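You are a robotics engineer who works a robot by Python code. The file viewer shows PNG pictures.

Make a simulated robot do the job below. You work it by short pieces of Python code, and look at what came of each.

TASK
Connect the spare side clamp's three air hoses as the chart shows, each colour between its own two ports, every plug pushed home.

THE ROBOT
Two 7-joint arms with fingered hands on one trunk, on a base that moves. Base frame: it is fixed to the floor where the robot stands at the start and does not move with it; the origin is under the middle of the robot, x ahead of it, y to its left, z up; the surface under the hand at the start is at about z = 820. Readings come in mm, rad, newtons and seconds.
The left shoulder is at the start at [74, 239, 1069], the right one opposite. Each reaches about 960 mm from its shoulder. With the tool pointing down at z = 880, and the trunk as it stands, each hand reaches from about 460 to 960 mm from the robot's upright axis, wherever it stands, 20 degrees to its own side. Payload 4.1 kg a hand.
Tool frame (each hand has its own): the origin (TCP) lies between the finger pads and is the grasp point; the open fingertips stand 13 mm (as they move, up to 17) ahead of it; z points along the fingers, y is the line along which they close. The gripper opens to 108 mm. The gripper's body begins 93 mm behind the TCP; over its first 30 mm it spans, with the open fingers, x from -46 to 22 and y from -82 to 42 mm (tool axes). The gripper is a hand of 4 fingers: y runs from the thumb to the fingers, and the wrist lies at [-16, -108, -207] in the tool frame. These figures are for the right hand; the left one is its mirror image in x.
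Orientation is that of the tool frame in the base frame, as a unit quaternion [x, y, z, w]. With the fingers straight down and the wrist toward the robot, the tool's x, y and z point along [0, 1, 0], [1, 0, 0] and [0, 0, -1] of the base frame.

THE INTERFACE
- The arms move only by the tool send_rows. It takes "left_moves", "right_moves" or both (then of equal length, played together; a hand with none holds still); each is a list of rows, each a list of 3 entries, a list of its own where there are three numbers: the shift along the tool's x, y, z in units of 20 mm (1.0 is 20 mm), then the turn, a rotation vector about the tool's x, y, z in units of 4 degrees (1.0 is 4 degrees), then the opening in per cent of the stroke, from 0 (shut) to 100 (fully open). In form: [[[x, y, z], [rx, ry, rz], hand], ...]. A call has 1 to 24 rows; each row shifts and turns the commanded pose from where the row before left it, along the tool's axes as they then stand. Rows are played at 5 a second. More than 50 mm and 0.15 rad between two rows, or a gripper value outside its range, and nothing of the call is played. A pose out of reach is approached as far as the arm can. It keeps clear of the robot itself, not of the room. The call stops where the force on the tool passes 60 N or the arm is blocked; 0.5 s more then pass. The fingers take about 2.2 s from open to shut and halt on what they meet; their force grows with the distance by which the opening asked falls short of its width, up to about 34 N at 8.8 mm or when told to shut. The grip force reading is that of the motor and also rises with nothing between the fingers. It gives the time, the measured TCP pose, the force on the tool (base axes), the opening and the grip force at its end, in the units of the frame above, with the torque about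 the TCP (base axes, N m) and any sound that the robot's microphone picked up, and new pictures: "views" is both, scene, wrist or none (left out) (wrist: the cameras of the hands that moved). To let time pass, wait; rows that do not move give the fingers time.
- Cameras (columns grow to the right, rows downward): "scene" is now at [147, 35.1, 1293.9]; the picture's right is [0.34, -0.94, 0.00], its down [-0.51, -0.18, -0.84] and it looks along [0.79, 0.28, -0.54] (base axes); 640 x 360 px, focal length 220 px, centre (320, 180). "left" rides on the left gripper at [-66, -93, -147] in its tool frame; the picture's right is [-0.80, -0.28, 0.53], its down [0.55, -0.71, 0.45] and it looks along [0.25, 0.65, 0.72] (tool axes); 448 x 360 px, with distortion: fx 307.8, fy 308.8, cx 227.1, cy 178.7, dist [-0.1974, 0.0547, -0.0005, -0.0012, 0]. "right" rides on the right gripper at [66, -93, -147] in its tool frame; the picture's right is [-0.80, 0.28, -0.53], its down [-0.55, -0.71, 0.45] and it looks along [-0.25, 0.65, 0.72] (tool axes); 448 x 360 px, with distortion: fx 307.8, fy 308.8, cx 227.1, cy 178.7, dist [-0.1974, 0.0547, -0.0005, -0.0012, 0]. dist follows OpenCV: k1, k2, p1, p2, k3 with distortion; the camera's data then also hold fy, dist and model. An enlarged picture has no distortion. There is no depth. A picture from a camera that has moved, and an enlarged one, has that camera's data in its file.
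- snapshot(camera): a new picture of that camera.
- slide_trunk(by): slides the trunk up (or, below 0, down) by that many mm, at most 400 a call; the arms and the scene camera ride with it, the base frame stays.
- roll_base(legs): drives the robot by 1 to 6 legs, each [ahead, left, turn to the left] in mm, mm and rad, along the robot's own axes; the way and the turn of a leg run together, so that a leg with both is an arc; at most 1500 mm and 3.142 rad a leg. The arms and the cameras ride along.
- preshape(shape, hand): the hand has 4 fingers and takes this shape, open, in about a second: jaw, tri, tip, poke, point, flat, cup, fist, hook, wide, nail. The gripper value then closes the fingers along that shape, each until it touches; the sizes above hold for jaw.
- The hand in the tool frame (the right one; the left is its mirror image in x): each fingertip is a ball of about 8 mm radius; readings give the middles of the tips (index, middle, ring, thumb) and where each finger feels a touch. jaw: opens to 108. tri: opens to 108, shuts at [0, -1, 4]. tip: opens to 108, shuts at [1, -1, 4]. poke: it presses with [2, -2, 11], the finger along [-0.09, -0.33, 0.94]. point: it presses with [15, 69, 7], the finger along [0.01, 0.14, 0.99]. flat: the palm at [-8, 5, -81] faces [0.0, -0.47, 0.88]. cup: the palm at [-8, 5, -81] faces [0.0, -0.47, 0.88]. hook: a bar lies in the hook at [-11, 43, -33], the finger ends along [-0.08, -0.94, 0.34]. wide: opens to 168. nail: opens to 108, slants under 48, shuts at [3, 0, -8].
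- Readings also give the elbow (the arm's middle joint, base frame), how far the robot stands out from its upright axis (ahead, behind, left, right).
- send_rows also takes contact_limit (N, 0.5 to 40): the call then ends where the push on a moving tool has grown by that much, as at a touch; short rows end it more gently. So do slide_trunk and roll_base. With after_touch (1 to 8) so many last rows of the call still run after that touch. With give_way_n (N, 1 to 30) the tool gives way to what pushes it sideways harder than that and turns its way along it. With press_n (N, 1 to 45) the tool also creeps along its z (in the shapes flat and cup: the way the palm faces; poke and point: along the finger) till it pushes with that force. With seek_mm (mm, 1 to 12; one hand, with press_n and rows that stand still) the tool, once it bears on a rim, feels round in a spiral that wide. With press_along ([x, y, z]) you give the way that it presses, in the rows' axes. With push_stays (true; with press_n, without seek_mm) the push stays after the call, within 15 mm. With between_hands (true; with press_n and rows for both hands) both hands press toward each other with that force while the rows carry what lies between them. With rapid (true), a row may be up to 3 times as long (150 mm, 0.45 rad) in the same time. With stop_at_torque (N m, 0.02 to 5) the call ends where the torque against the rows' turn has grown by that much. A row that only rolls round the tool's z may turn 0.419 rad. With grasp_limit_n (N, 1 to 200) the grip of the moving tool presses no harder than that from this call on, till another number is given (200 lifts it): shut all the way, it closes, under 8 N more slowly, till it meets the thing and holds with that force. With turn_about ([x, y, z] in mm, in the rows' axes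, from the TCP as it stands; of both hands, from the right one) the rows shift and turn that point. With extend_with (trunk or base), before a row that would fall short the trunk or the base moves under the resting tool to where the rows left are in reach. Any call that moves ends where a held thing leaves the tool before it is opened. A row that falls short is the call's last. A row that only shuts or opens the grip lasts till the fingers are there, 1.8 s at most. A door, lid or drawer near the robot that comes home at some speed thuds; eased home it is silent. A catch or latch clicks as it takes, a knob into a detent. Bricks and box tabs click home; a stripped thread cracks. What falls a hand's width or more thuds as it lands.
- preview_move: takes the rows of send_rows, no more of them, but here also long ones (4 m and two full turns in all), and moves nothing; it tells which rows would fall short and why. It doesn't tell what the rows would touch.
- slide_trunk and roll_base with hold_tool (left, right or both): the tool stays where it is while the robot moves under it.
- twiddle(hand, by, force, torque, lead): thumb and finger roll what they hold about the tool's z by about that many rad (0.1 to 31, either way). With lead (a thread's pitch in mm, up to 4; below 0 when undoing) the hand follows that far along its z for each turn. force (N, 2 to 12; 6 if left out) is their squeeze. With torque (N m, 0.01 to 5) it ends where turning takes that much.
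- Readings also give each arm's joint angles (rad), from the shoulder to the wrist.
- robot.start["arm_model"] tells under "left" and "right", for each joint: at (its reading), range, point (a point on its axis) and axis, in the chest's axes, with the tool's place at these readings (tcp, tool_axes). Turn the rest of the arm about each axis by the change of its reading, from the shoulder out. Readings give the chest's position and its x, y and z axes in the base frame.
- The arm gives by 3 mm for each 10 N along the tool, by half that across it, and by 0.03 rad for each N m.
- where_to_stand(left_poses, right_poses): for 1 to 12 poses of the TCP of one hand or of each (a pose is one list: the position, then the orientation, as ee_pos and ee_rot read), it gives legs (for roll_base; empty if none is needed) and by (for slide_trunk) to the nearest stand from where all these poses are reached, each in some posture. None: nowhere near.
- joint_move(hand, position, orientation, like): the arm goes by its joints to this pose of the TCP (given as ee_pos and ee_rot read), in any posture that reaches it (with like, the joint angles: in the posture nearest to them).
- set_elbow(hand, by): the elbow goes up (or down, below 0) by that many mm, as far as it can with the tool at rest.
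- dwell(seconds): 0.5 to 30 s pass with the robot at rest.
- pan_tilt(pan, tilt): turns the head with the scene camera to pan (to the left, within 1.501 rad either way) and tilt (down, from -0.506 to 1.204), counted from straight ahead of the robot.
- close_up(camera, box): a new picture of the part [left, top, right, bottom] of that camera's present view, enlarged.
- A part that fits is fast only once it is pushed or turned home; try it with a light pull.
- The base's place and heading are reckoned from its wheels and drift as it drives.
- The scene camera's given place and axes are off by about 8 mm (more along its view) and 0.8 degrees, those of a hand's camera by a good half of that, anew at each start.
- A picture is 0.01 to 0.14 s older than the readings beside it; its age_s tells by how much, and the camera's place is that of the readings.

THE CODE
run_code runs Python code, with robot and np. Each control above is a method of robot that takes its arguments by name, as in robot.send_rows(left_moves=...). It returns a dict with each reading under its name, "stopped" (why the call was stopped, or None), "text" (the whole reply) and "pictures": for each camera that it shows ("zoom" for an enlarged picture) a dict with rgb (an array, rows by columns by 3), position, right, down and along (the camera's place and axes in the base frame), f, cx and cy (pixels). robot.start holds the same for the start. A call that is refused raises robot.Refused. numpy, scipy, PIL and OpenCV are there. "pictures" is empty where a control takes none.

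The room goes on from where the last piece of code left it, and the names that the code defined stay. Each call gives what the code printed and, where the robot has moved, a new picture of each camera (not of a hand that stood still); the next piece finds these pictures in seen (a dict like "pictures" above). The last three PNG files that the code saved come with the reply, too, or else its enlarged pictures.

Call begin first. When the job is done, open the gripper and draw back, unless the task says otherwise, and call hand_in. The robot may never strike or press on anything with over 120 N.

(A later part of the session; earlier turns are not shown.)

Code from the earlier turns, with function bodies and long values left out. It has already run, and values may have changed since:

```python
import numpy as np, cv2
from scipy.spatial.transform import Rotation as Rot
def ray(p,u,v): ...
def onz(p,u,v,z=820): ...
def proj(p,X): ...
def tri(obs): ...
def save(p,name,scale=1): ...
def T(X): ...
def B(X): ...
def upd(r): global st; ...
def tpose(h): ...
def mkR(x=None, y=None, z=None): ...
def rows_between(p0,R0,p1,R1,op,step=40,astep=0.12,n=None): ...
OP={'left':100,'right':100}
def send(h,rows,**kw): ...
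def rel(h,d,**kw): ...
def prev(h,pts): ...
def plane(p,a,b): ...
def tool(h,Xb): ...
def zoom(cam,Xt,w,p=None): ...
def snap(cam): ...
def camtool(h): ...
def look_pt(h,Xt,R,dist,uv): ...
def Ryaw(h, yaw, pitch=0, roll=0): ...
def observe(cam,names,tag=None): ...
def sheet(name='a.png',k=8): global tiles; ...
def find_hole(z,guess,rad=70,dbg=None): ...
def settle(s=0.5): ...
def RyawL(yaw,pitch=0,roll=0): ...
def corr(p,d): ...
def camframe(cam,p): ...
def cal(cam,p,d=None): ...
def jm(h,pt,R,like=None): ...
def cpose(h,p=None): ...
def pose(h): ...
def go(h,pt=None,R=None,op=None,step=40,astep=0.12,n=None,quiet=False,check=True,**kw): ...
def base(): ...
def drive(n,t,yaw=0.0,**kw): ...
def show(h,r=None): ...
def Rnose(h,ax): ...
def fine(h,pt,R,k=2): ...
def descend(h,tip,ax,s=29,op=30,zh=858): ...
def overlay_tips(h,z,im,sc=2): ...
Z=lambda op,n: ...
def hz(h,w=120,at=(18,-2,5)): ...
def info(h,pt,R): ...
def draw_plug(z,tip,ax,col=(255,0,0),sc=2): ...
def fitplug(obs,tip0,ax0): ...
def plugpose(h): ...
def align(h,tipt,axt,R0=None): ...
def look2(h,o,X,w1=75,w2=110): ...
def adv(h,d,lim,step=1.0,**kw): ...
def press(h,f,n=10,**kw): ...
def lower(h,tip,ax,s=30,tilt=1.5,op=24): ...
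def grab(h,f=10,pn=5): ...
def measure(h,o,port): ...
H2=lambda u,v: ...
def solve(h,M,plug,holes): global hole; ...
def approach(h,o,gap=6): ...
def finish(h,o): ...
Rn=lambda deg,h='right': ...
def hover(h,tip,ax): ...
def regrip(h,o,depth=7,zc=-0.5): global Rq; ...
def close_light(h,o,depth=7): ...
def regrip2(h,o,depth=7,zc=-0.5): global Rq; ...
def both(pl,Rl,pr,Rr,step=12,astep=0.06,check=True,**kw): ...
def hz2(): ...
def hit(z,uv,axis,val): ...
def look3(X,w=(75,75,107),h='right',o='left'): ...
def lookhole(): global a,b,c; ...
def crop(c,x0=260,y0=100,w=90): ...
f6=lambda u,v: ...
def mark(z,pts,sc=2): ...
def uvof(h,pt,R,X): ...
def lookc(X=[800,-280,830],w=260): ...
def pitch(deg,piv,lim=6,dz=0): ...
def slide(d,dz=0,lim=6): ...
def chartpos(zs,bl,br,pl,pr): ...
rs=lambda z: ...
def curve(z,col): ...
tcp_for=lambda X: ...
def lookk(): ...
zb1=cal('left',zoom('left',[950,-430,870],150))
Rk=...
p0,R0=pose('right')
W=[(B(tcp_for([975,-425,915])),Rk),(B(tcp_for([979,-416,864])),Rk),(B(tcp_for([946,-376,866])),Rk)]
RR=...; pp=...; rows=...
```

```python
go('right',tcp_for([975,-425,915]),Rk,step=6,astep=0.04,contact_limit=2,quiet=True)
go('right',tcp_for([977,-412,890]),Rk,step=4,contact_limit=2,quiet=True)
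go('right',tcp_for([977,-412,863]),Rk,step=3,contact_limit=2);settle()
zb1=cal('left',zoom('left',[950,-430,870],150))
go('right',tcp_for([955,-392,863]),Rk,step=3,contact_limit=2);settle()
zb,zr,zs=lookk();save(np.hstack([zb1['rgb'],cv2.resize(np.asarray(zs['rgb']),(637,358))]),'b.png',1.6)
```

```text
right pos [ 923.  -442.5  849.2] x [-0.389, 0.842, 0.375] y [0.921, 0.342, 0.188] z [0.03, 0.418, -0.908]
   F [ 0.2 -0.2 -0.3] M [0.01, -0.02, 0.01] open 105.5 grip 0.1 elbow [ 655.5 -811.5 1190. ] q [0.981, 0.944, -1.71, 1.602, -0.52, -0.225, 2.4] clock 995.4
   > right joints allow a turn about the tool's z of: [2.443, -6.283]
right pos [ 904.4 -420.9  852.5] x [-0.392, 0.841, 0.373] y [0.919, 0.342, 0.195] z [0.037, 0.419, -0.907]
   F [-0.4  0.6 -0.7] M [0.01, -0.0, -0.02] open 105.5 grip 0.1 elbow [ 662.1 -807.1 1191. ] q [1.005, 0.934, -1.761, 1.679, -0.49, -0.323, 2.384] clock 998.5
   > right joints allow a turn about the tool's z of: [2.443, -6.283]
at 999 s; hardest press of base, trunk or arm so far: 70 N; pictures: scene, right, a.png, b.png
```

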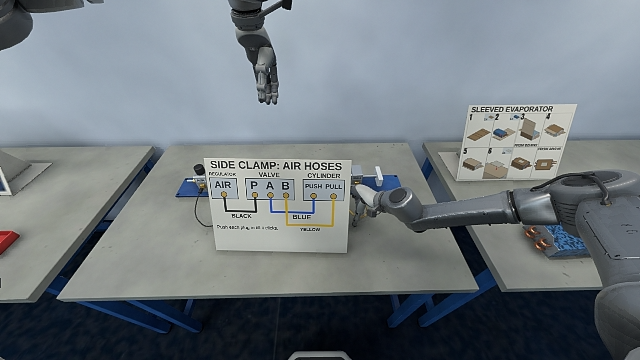

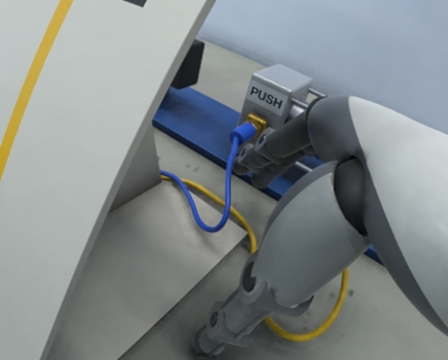

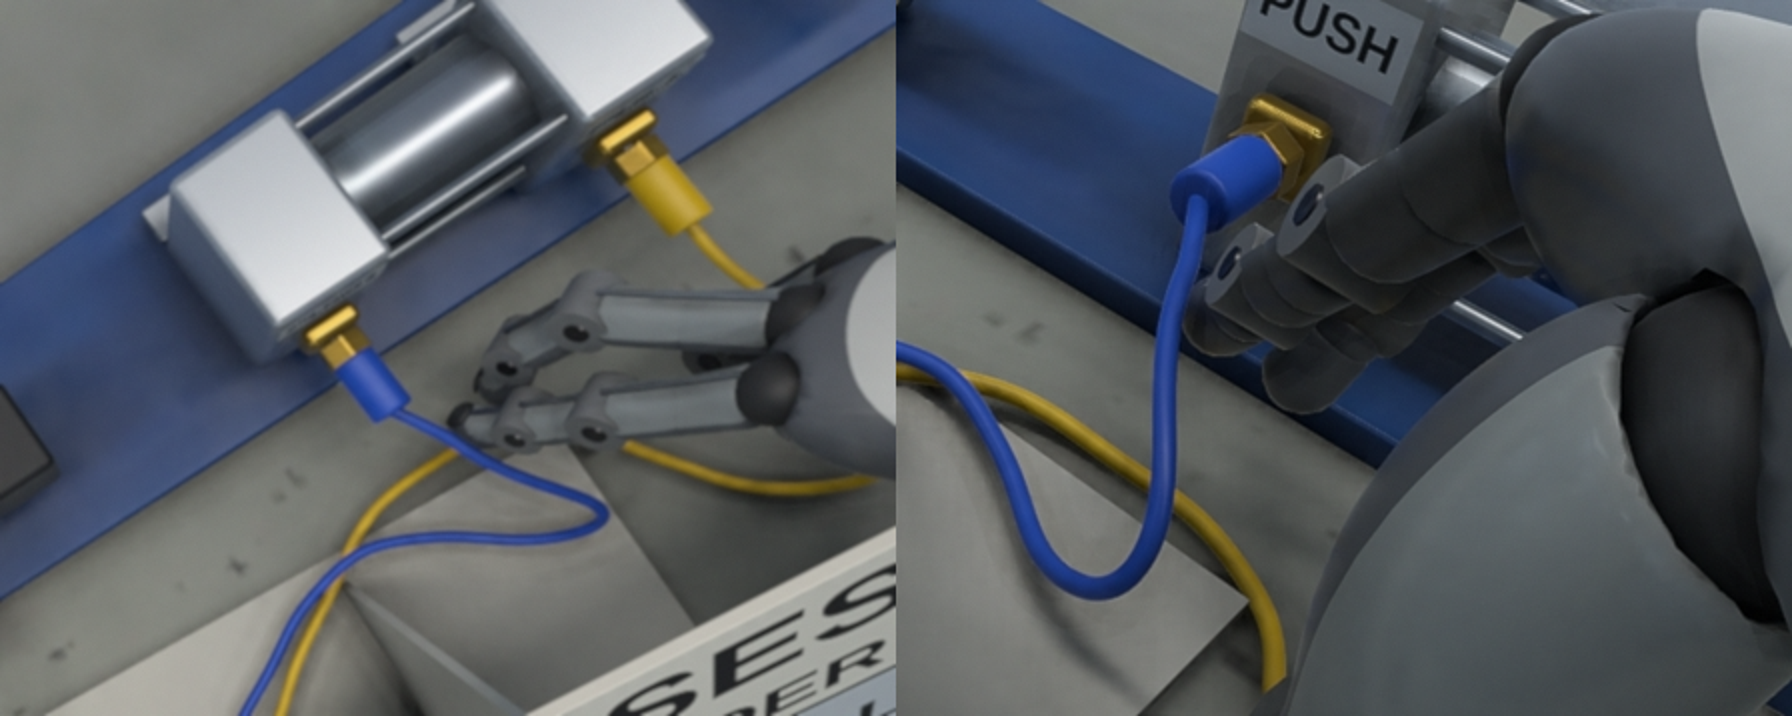

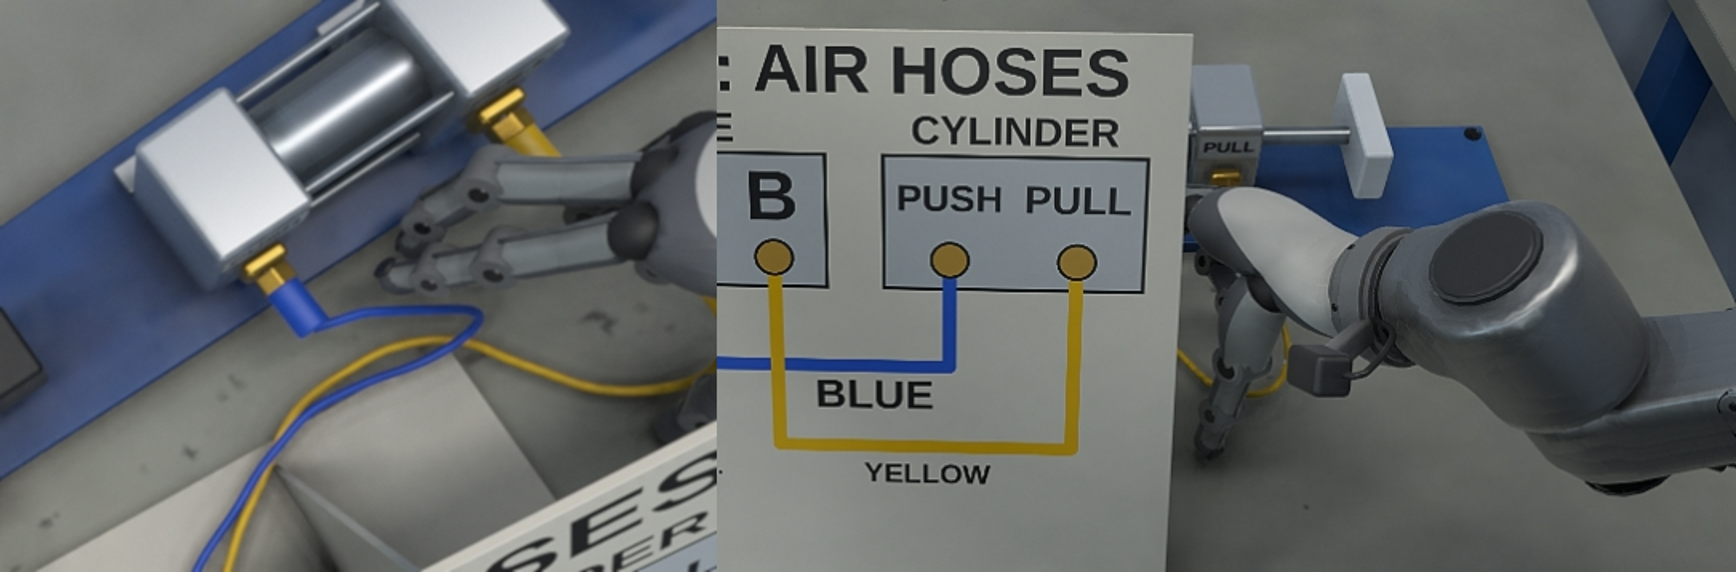

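```python
go('right',tcp_for([949,-376,864]),Rk,step=3,contact_limit=2);settle(3)
zb1=cal('left',zoom('left',[950,-430,870],150))
go('right',tcp_for([966,-405,868]),Rk,step=3,contact_limit=2,quiet=True)
go('right',tcp_for([970,-430,915]),Rk,step=6,contact_limit=2,quiet=True);r=settle(3)
zb,zr,zs=lookk();save(zb1,'b.png',2)
```

```text
right pos [ 895.4 -405.7  853.7] x [-0.387, 0.837, 0.387] y [0.922, 0.339, 0.188] z [0.027, 0.429, -0.903]
   F [ 0.9  0.4 -0.2] M [0.02, -0.01, -0.02] open 105.5 grip 0.0 elbow [ 666.9 -799.1 1193.1] q [1.028, 0.908, -1.799, 1.693, -0.497, -0.36, 2.423] clock 1000.6
   > right joints allow a turn about the tool's z of: [2.269, -6.283]
at 1012 s; hardest press of base, trunk or arm so far: 70 N; pictures: scene, right, a.png, b.png
```

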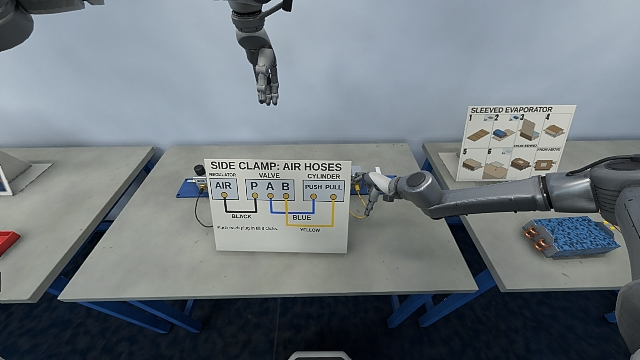

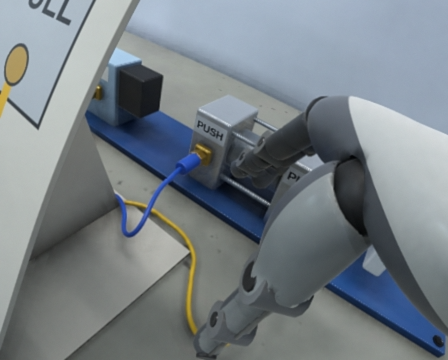

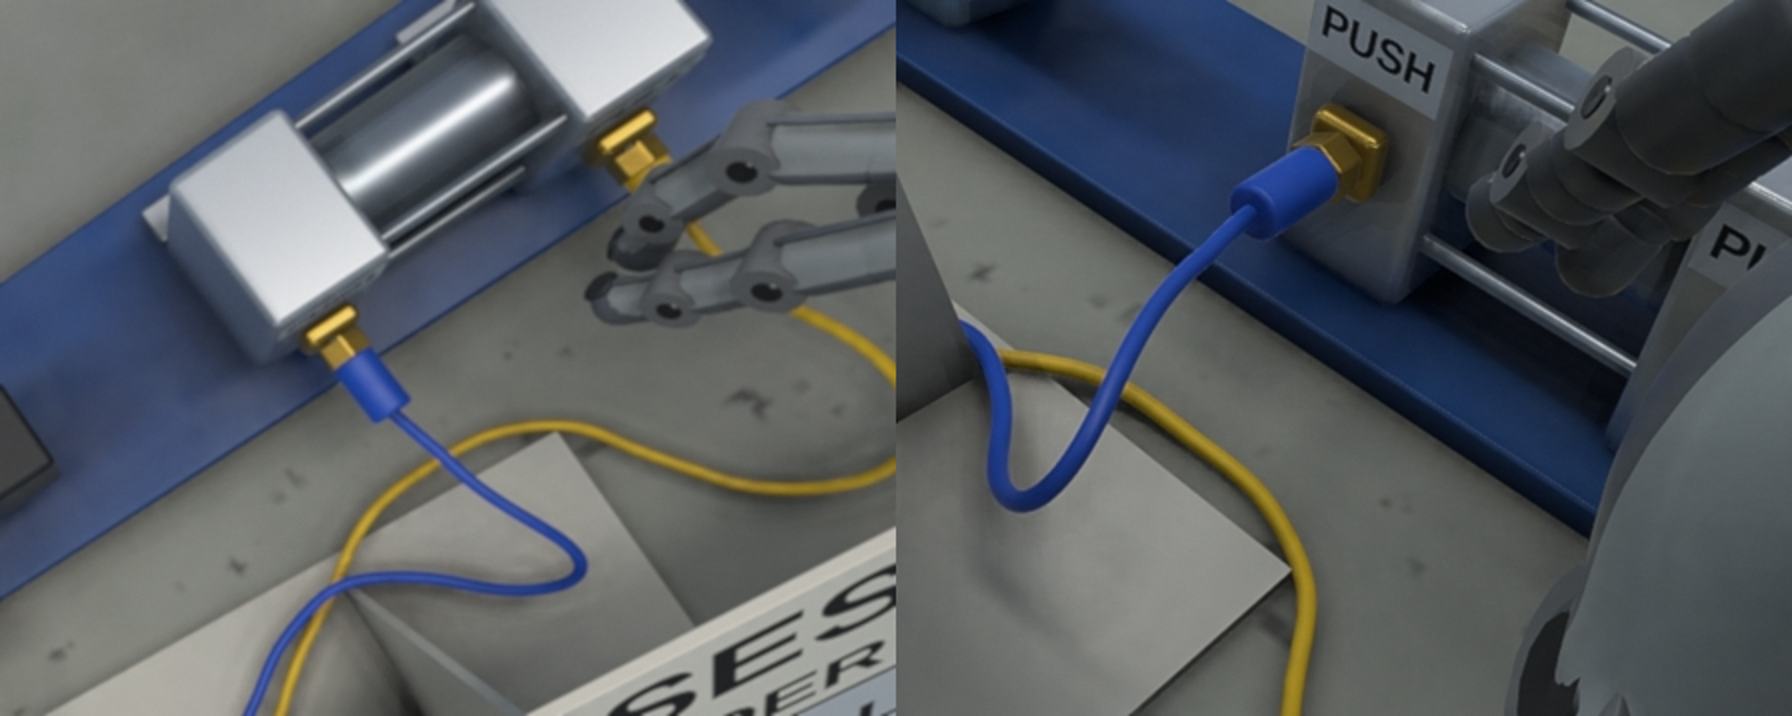

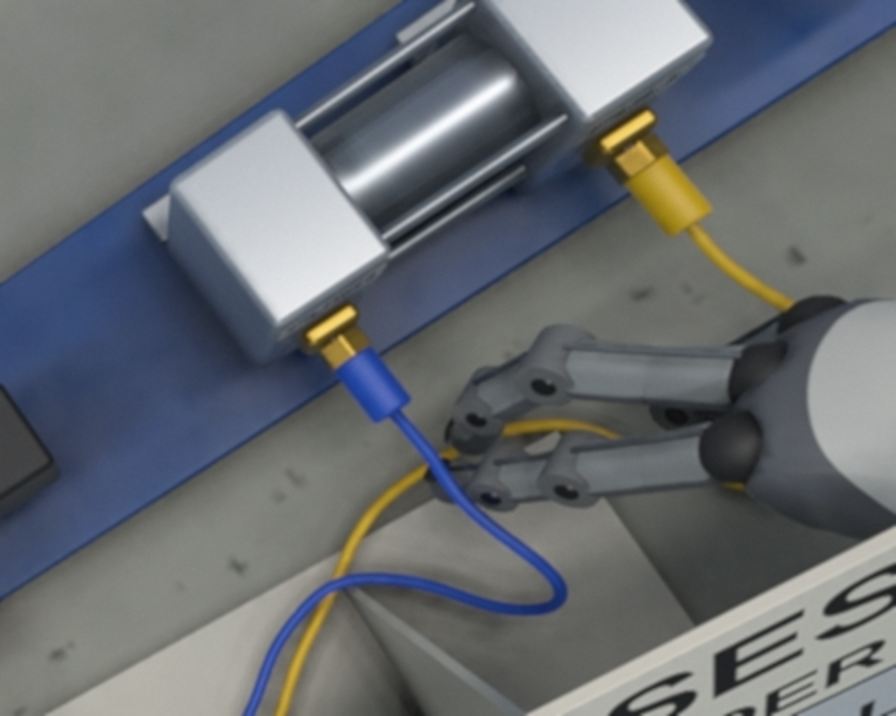

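```python
go('right',tcp_for([960,-560,960]),Rk,step=10,contact_limit=3,quiet=True)
go('right',[800,-640,1060],Rk,step=20,quiet=True);settle(3)
rs=lambda z:cv2.resize(np.asarray(z['rgb']),(448,360))
z1=cal('left',zoom('left',[985,-425,872],100));z2_=cal('left',zoom('left',[985,-160,872],110))
go('left',[940,60,1240],step=25,quiet=True);settle()
z3=cal('left',zoom('left',[975,-110,865],130));z4=cal('scene',zoom('scene',[985,122,872],107))
save(np.vstack([np.hstack([rs(z1),rs(z2_)]),np.hstack([rs(z3),cv2.resize(np.asarray(z4['rgb'])[:,96:544],(448,360))])]),'a.png',1.6)
zs=cal('scene',zoom('scene',[850,-200,900],280));save(zs,'b.png',2)
```

```text
at 1027 s; hardest press of base, trunk or arm so far: 70 N; pictures: scene, right, left, a.png, b.png
```

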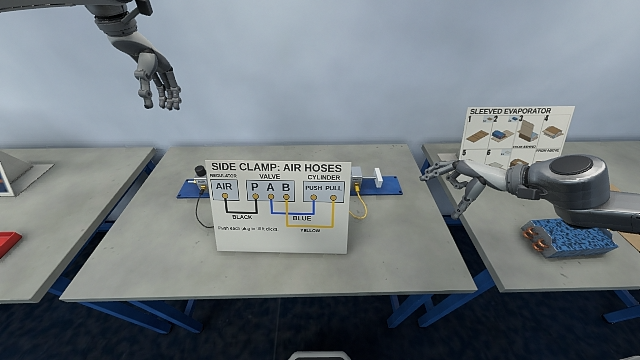

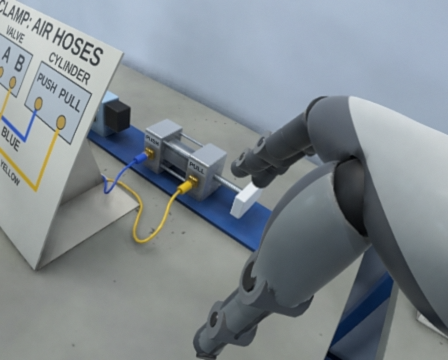

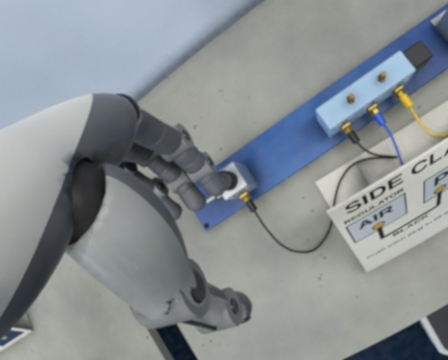

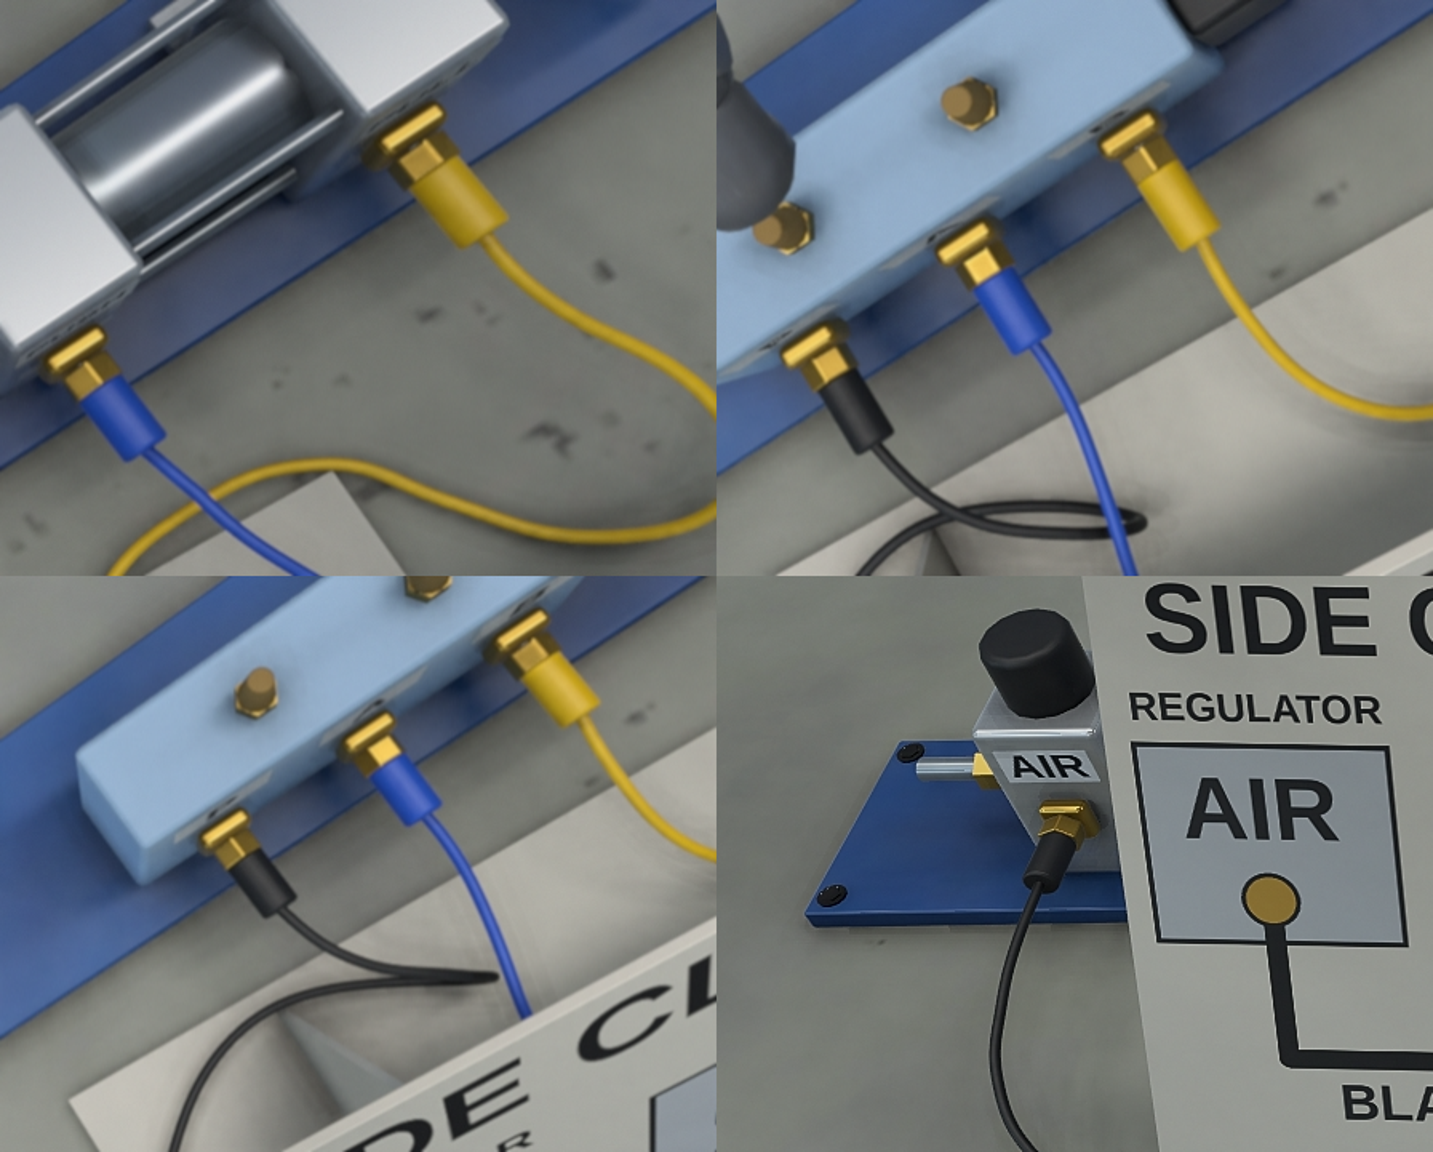

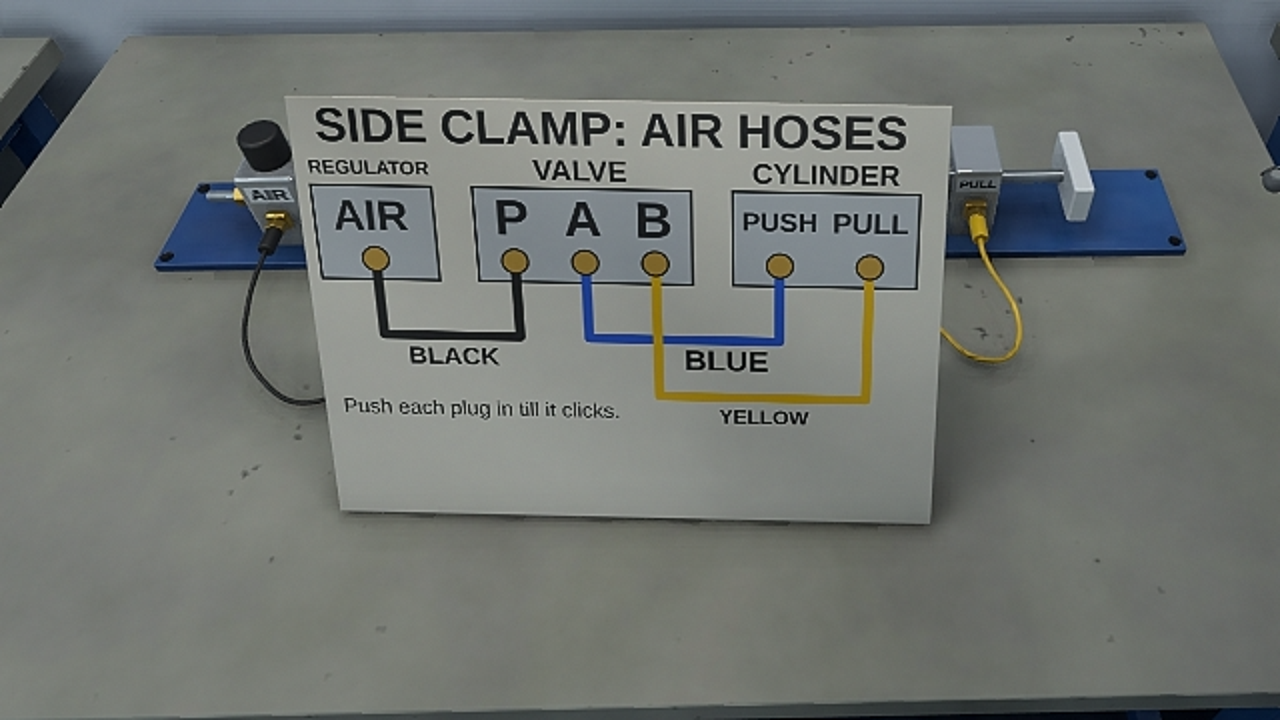

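```python
Q=chartpos(zs,(340,510),(930,523),(154,265),(1186,250))
send('left',Z(100,3));OP['left']=100
r=drive(100,-170);settle(3)
S=robot.snapshot(camera='scene')['pictures']['scene']
save(np.vstack([robot.start['pictures']['scene']['rgb'],S['rgb']]),'a.png',1.8)
print(tpose('left')[0],tpose('right')[0]);print(r['text'][-260:])
```

```text
{'BL': array([761.5,   7.4, 823. ]), 'BR': array([ 752.8, -416.3,  823. ]), 'pL': array([982.5, 238.4, 829. ]), 'pR': array([1002.2, -661.7,  829. ])}
off original: BL [ 3.2 -4.4] BR [-15.4  -2.4]
base [89.755, -171.066, 0.008] None chest [  99.7 -171.6 1301.7]
[ 740.3  215.  1241.5] [ 600.4 -482.7 1059. ]
ds out: [741.0, 289.0, 584.0, 690.0]
chest position: [157.7, -120.5, 1301.7]
chest axes: [[0.9212, 0.389, -0.0038], [-0.389, 0.9212, 0.0005], [0.0037, 0.0011, 1.0]]
head pan, tilt: [0.002, 0.798]
hardest press of base, trunk or arm so far: 70 N
stops so far: 1
at 1034 s; hardest press of base, trunk or arm so far: 70 N; pictures: scene, right, left, a.png
```

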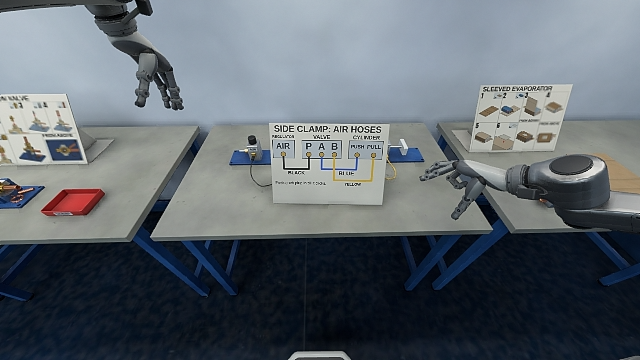

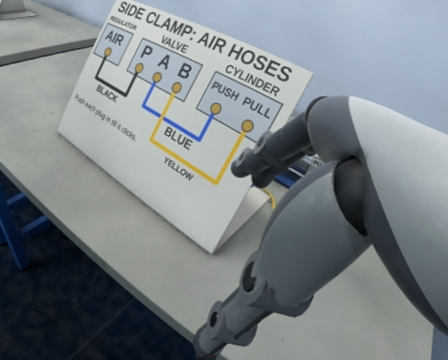

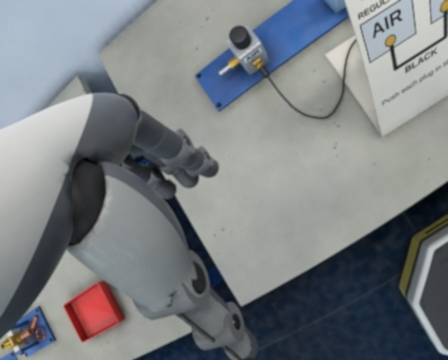

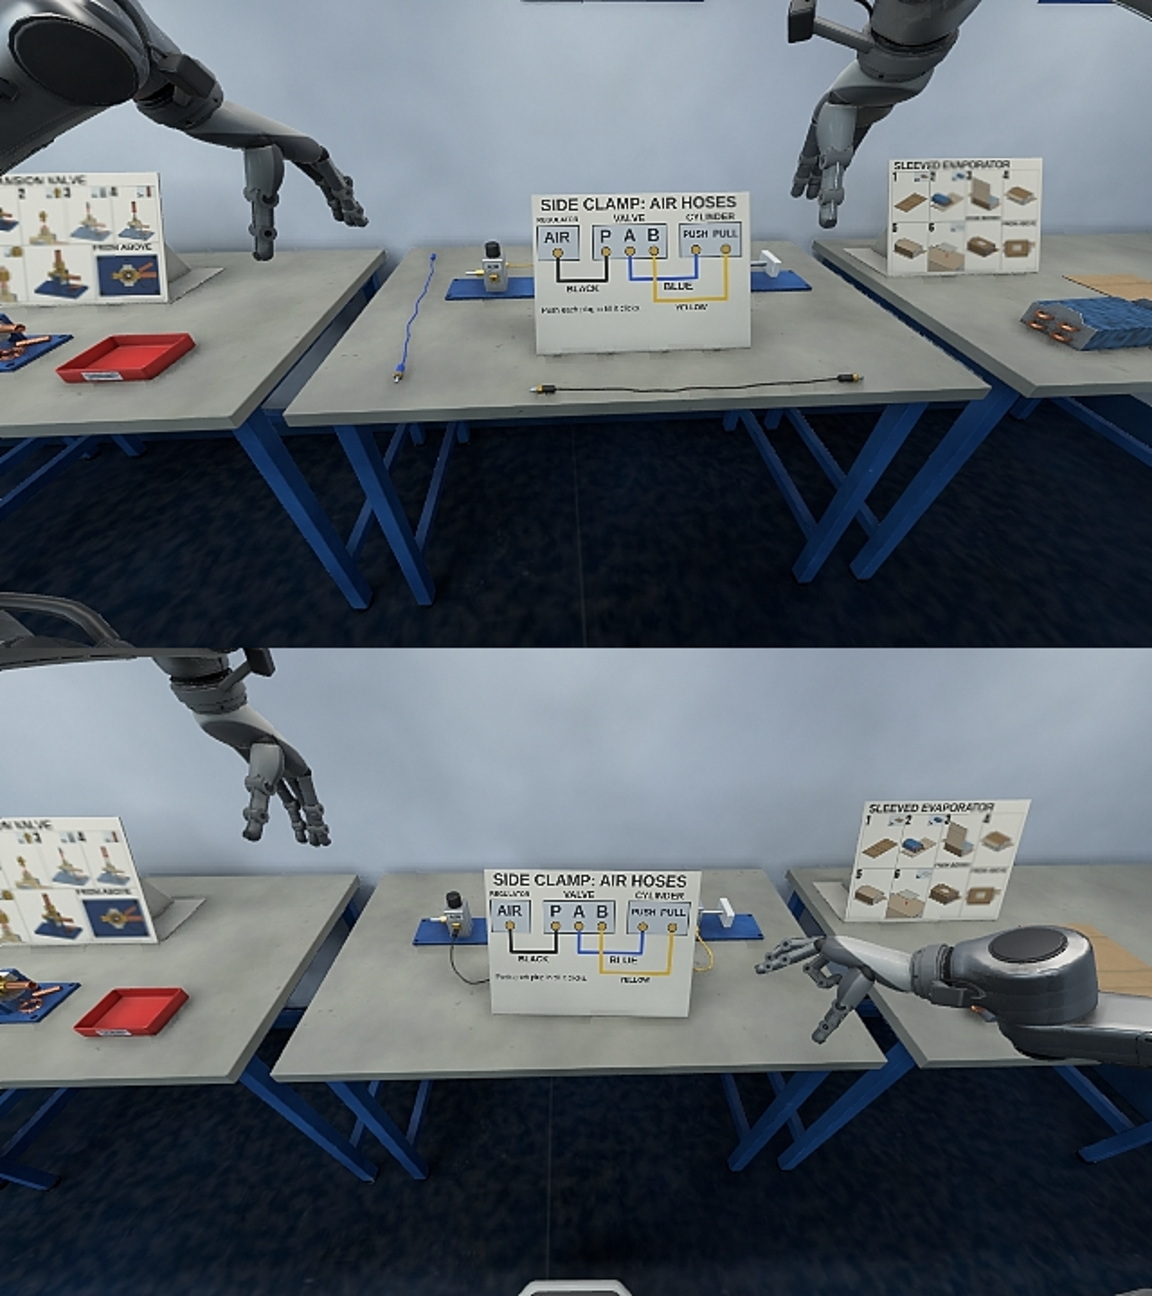

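Request:
hand_in()

```text
Handed in.
```

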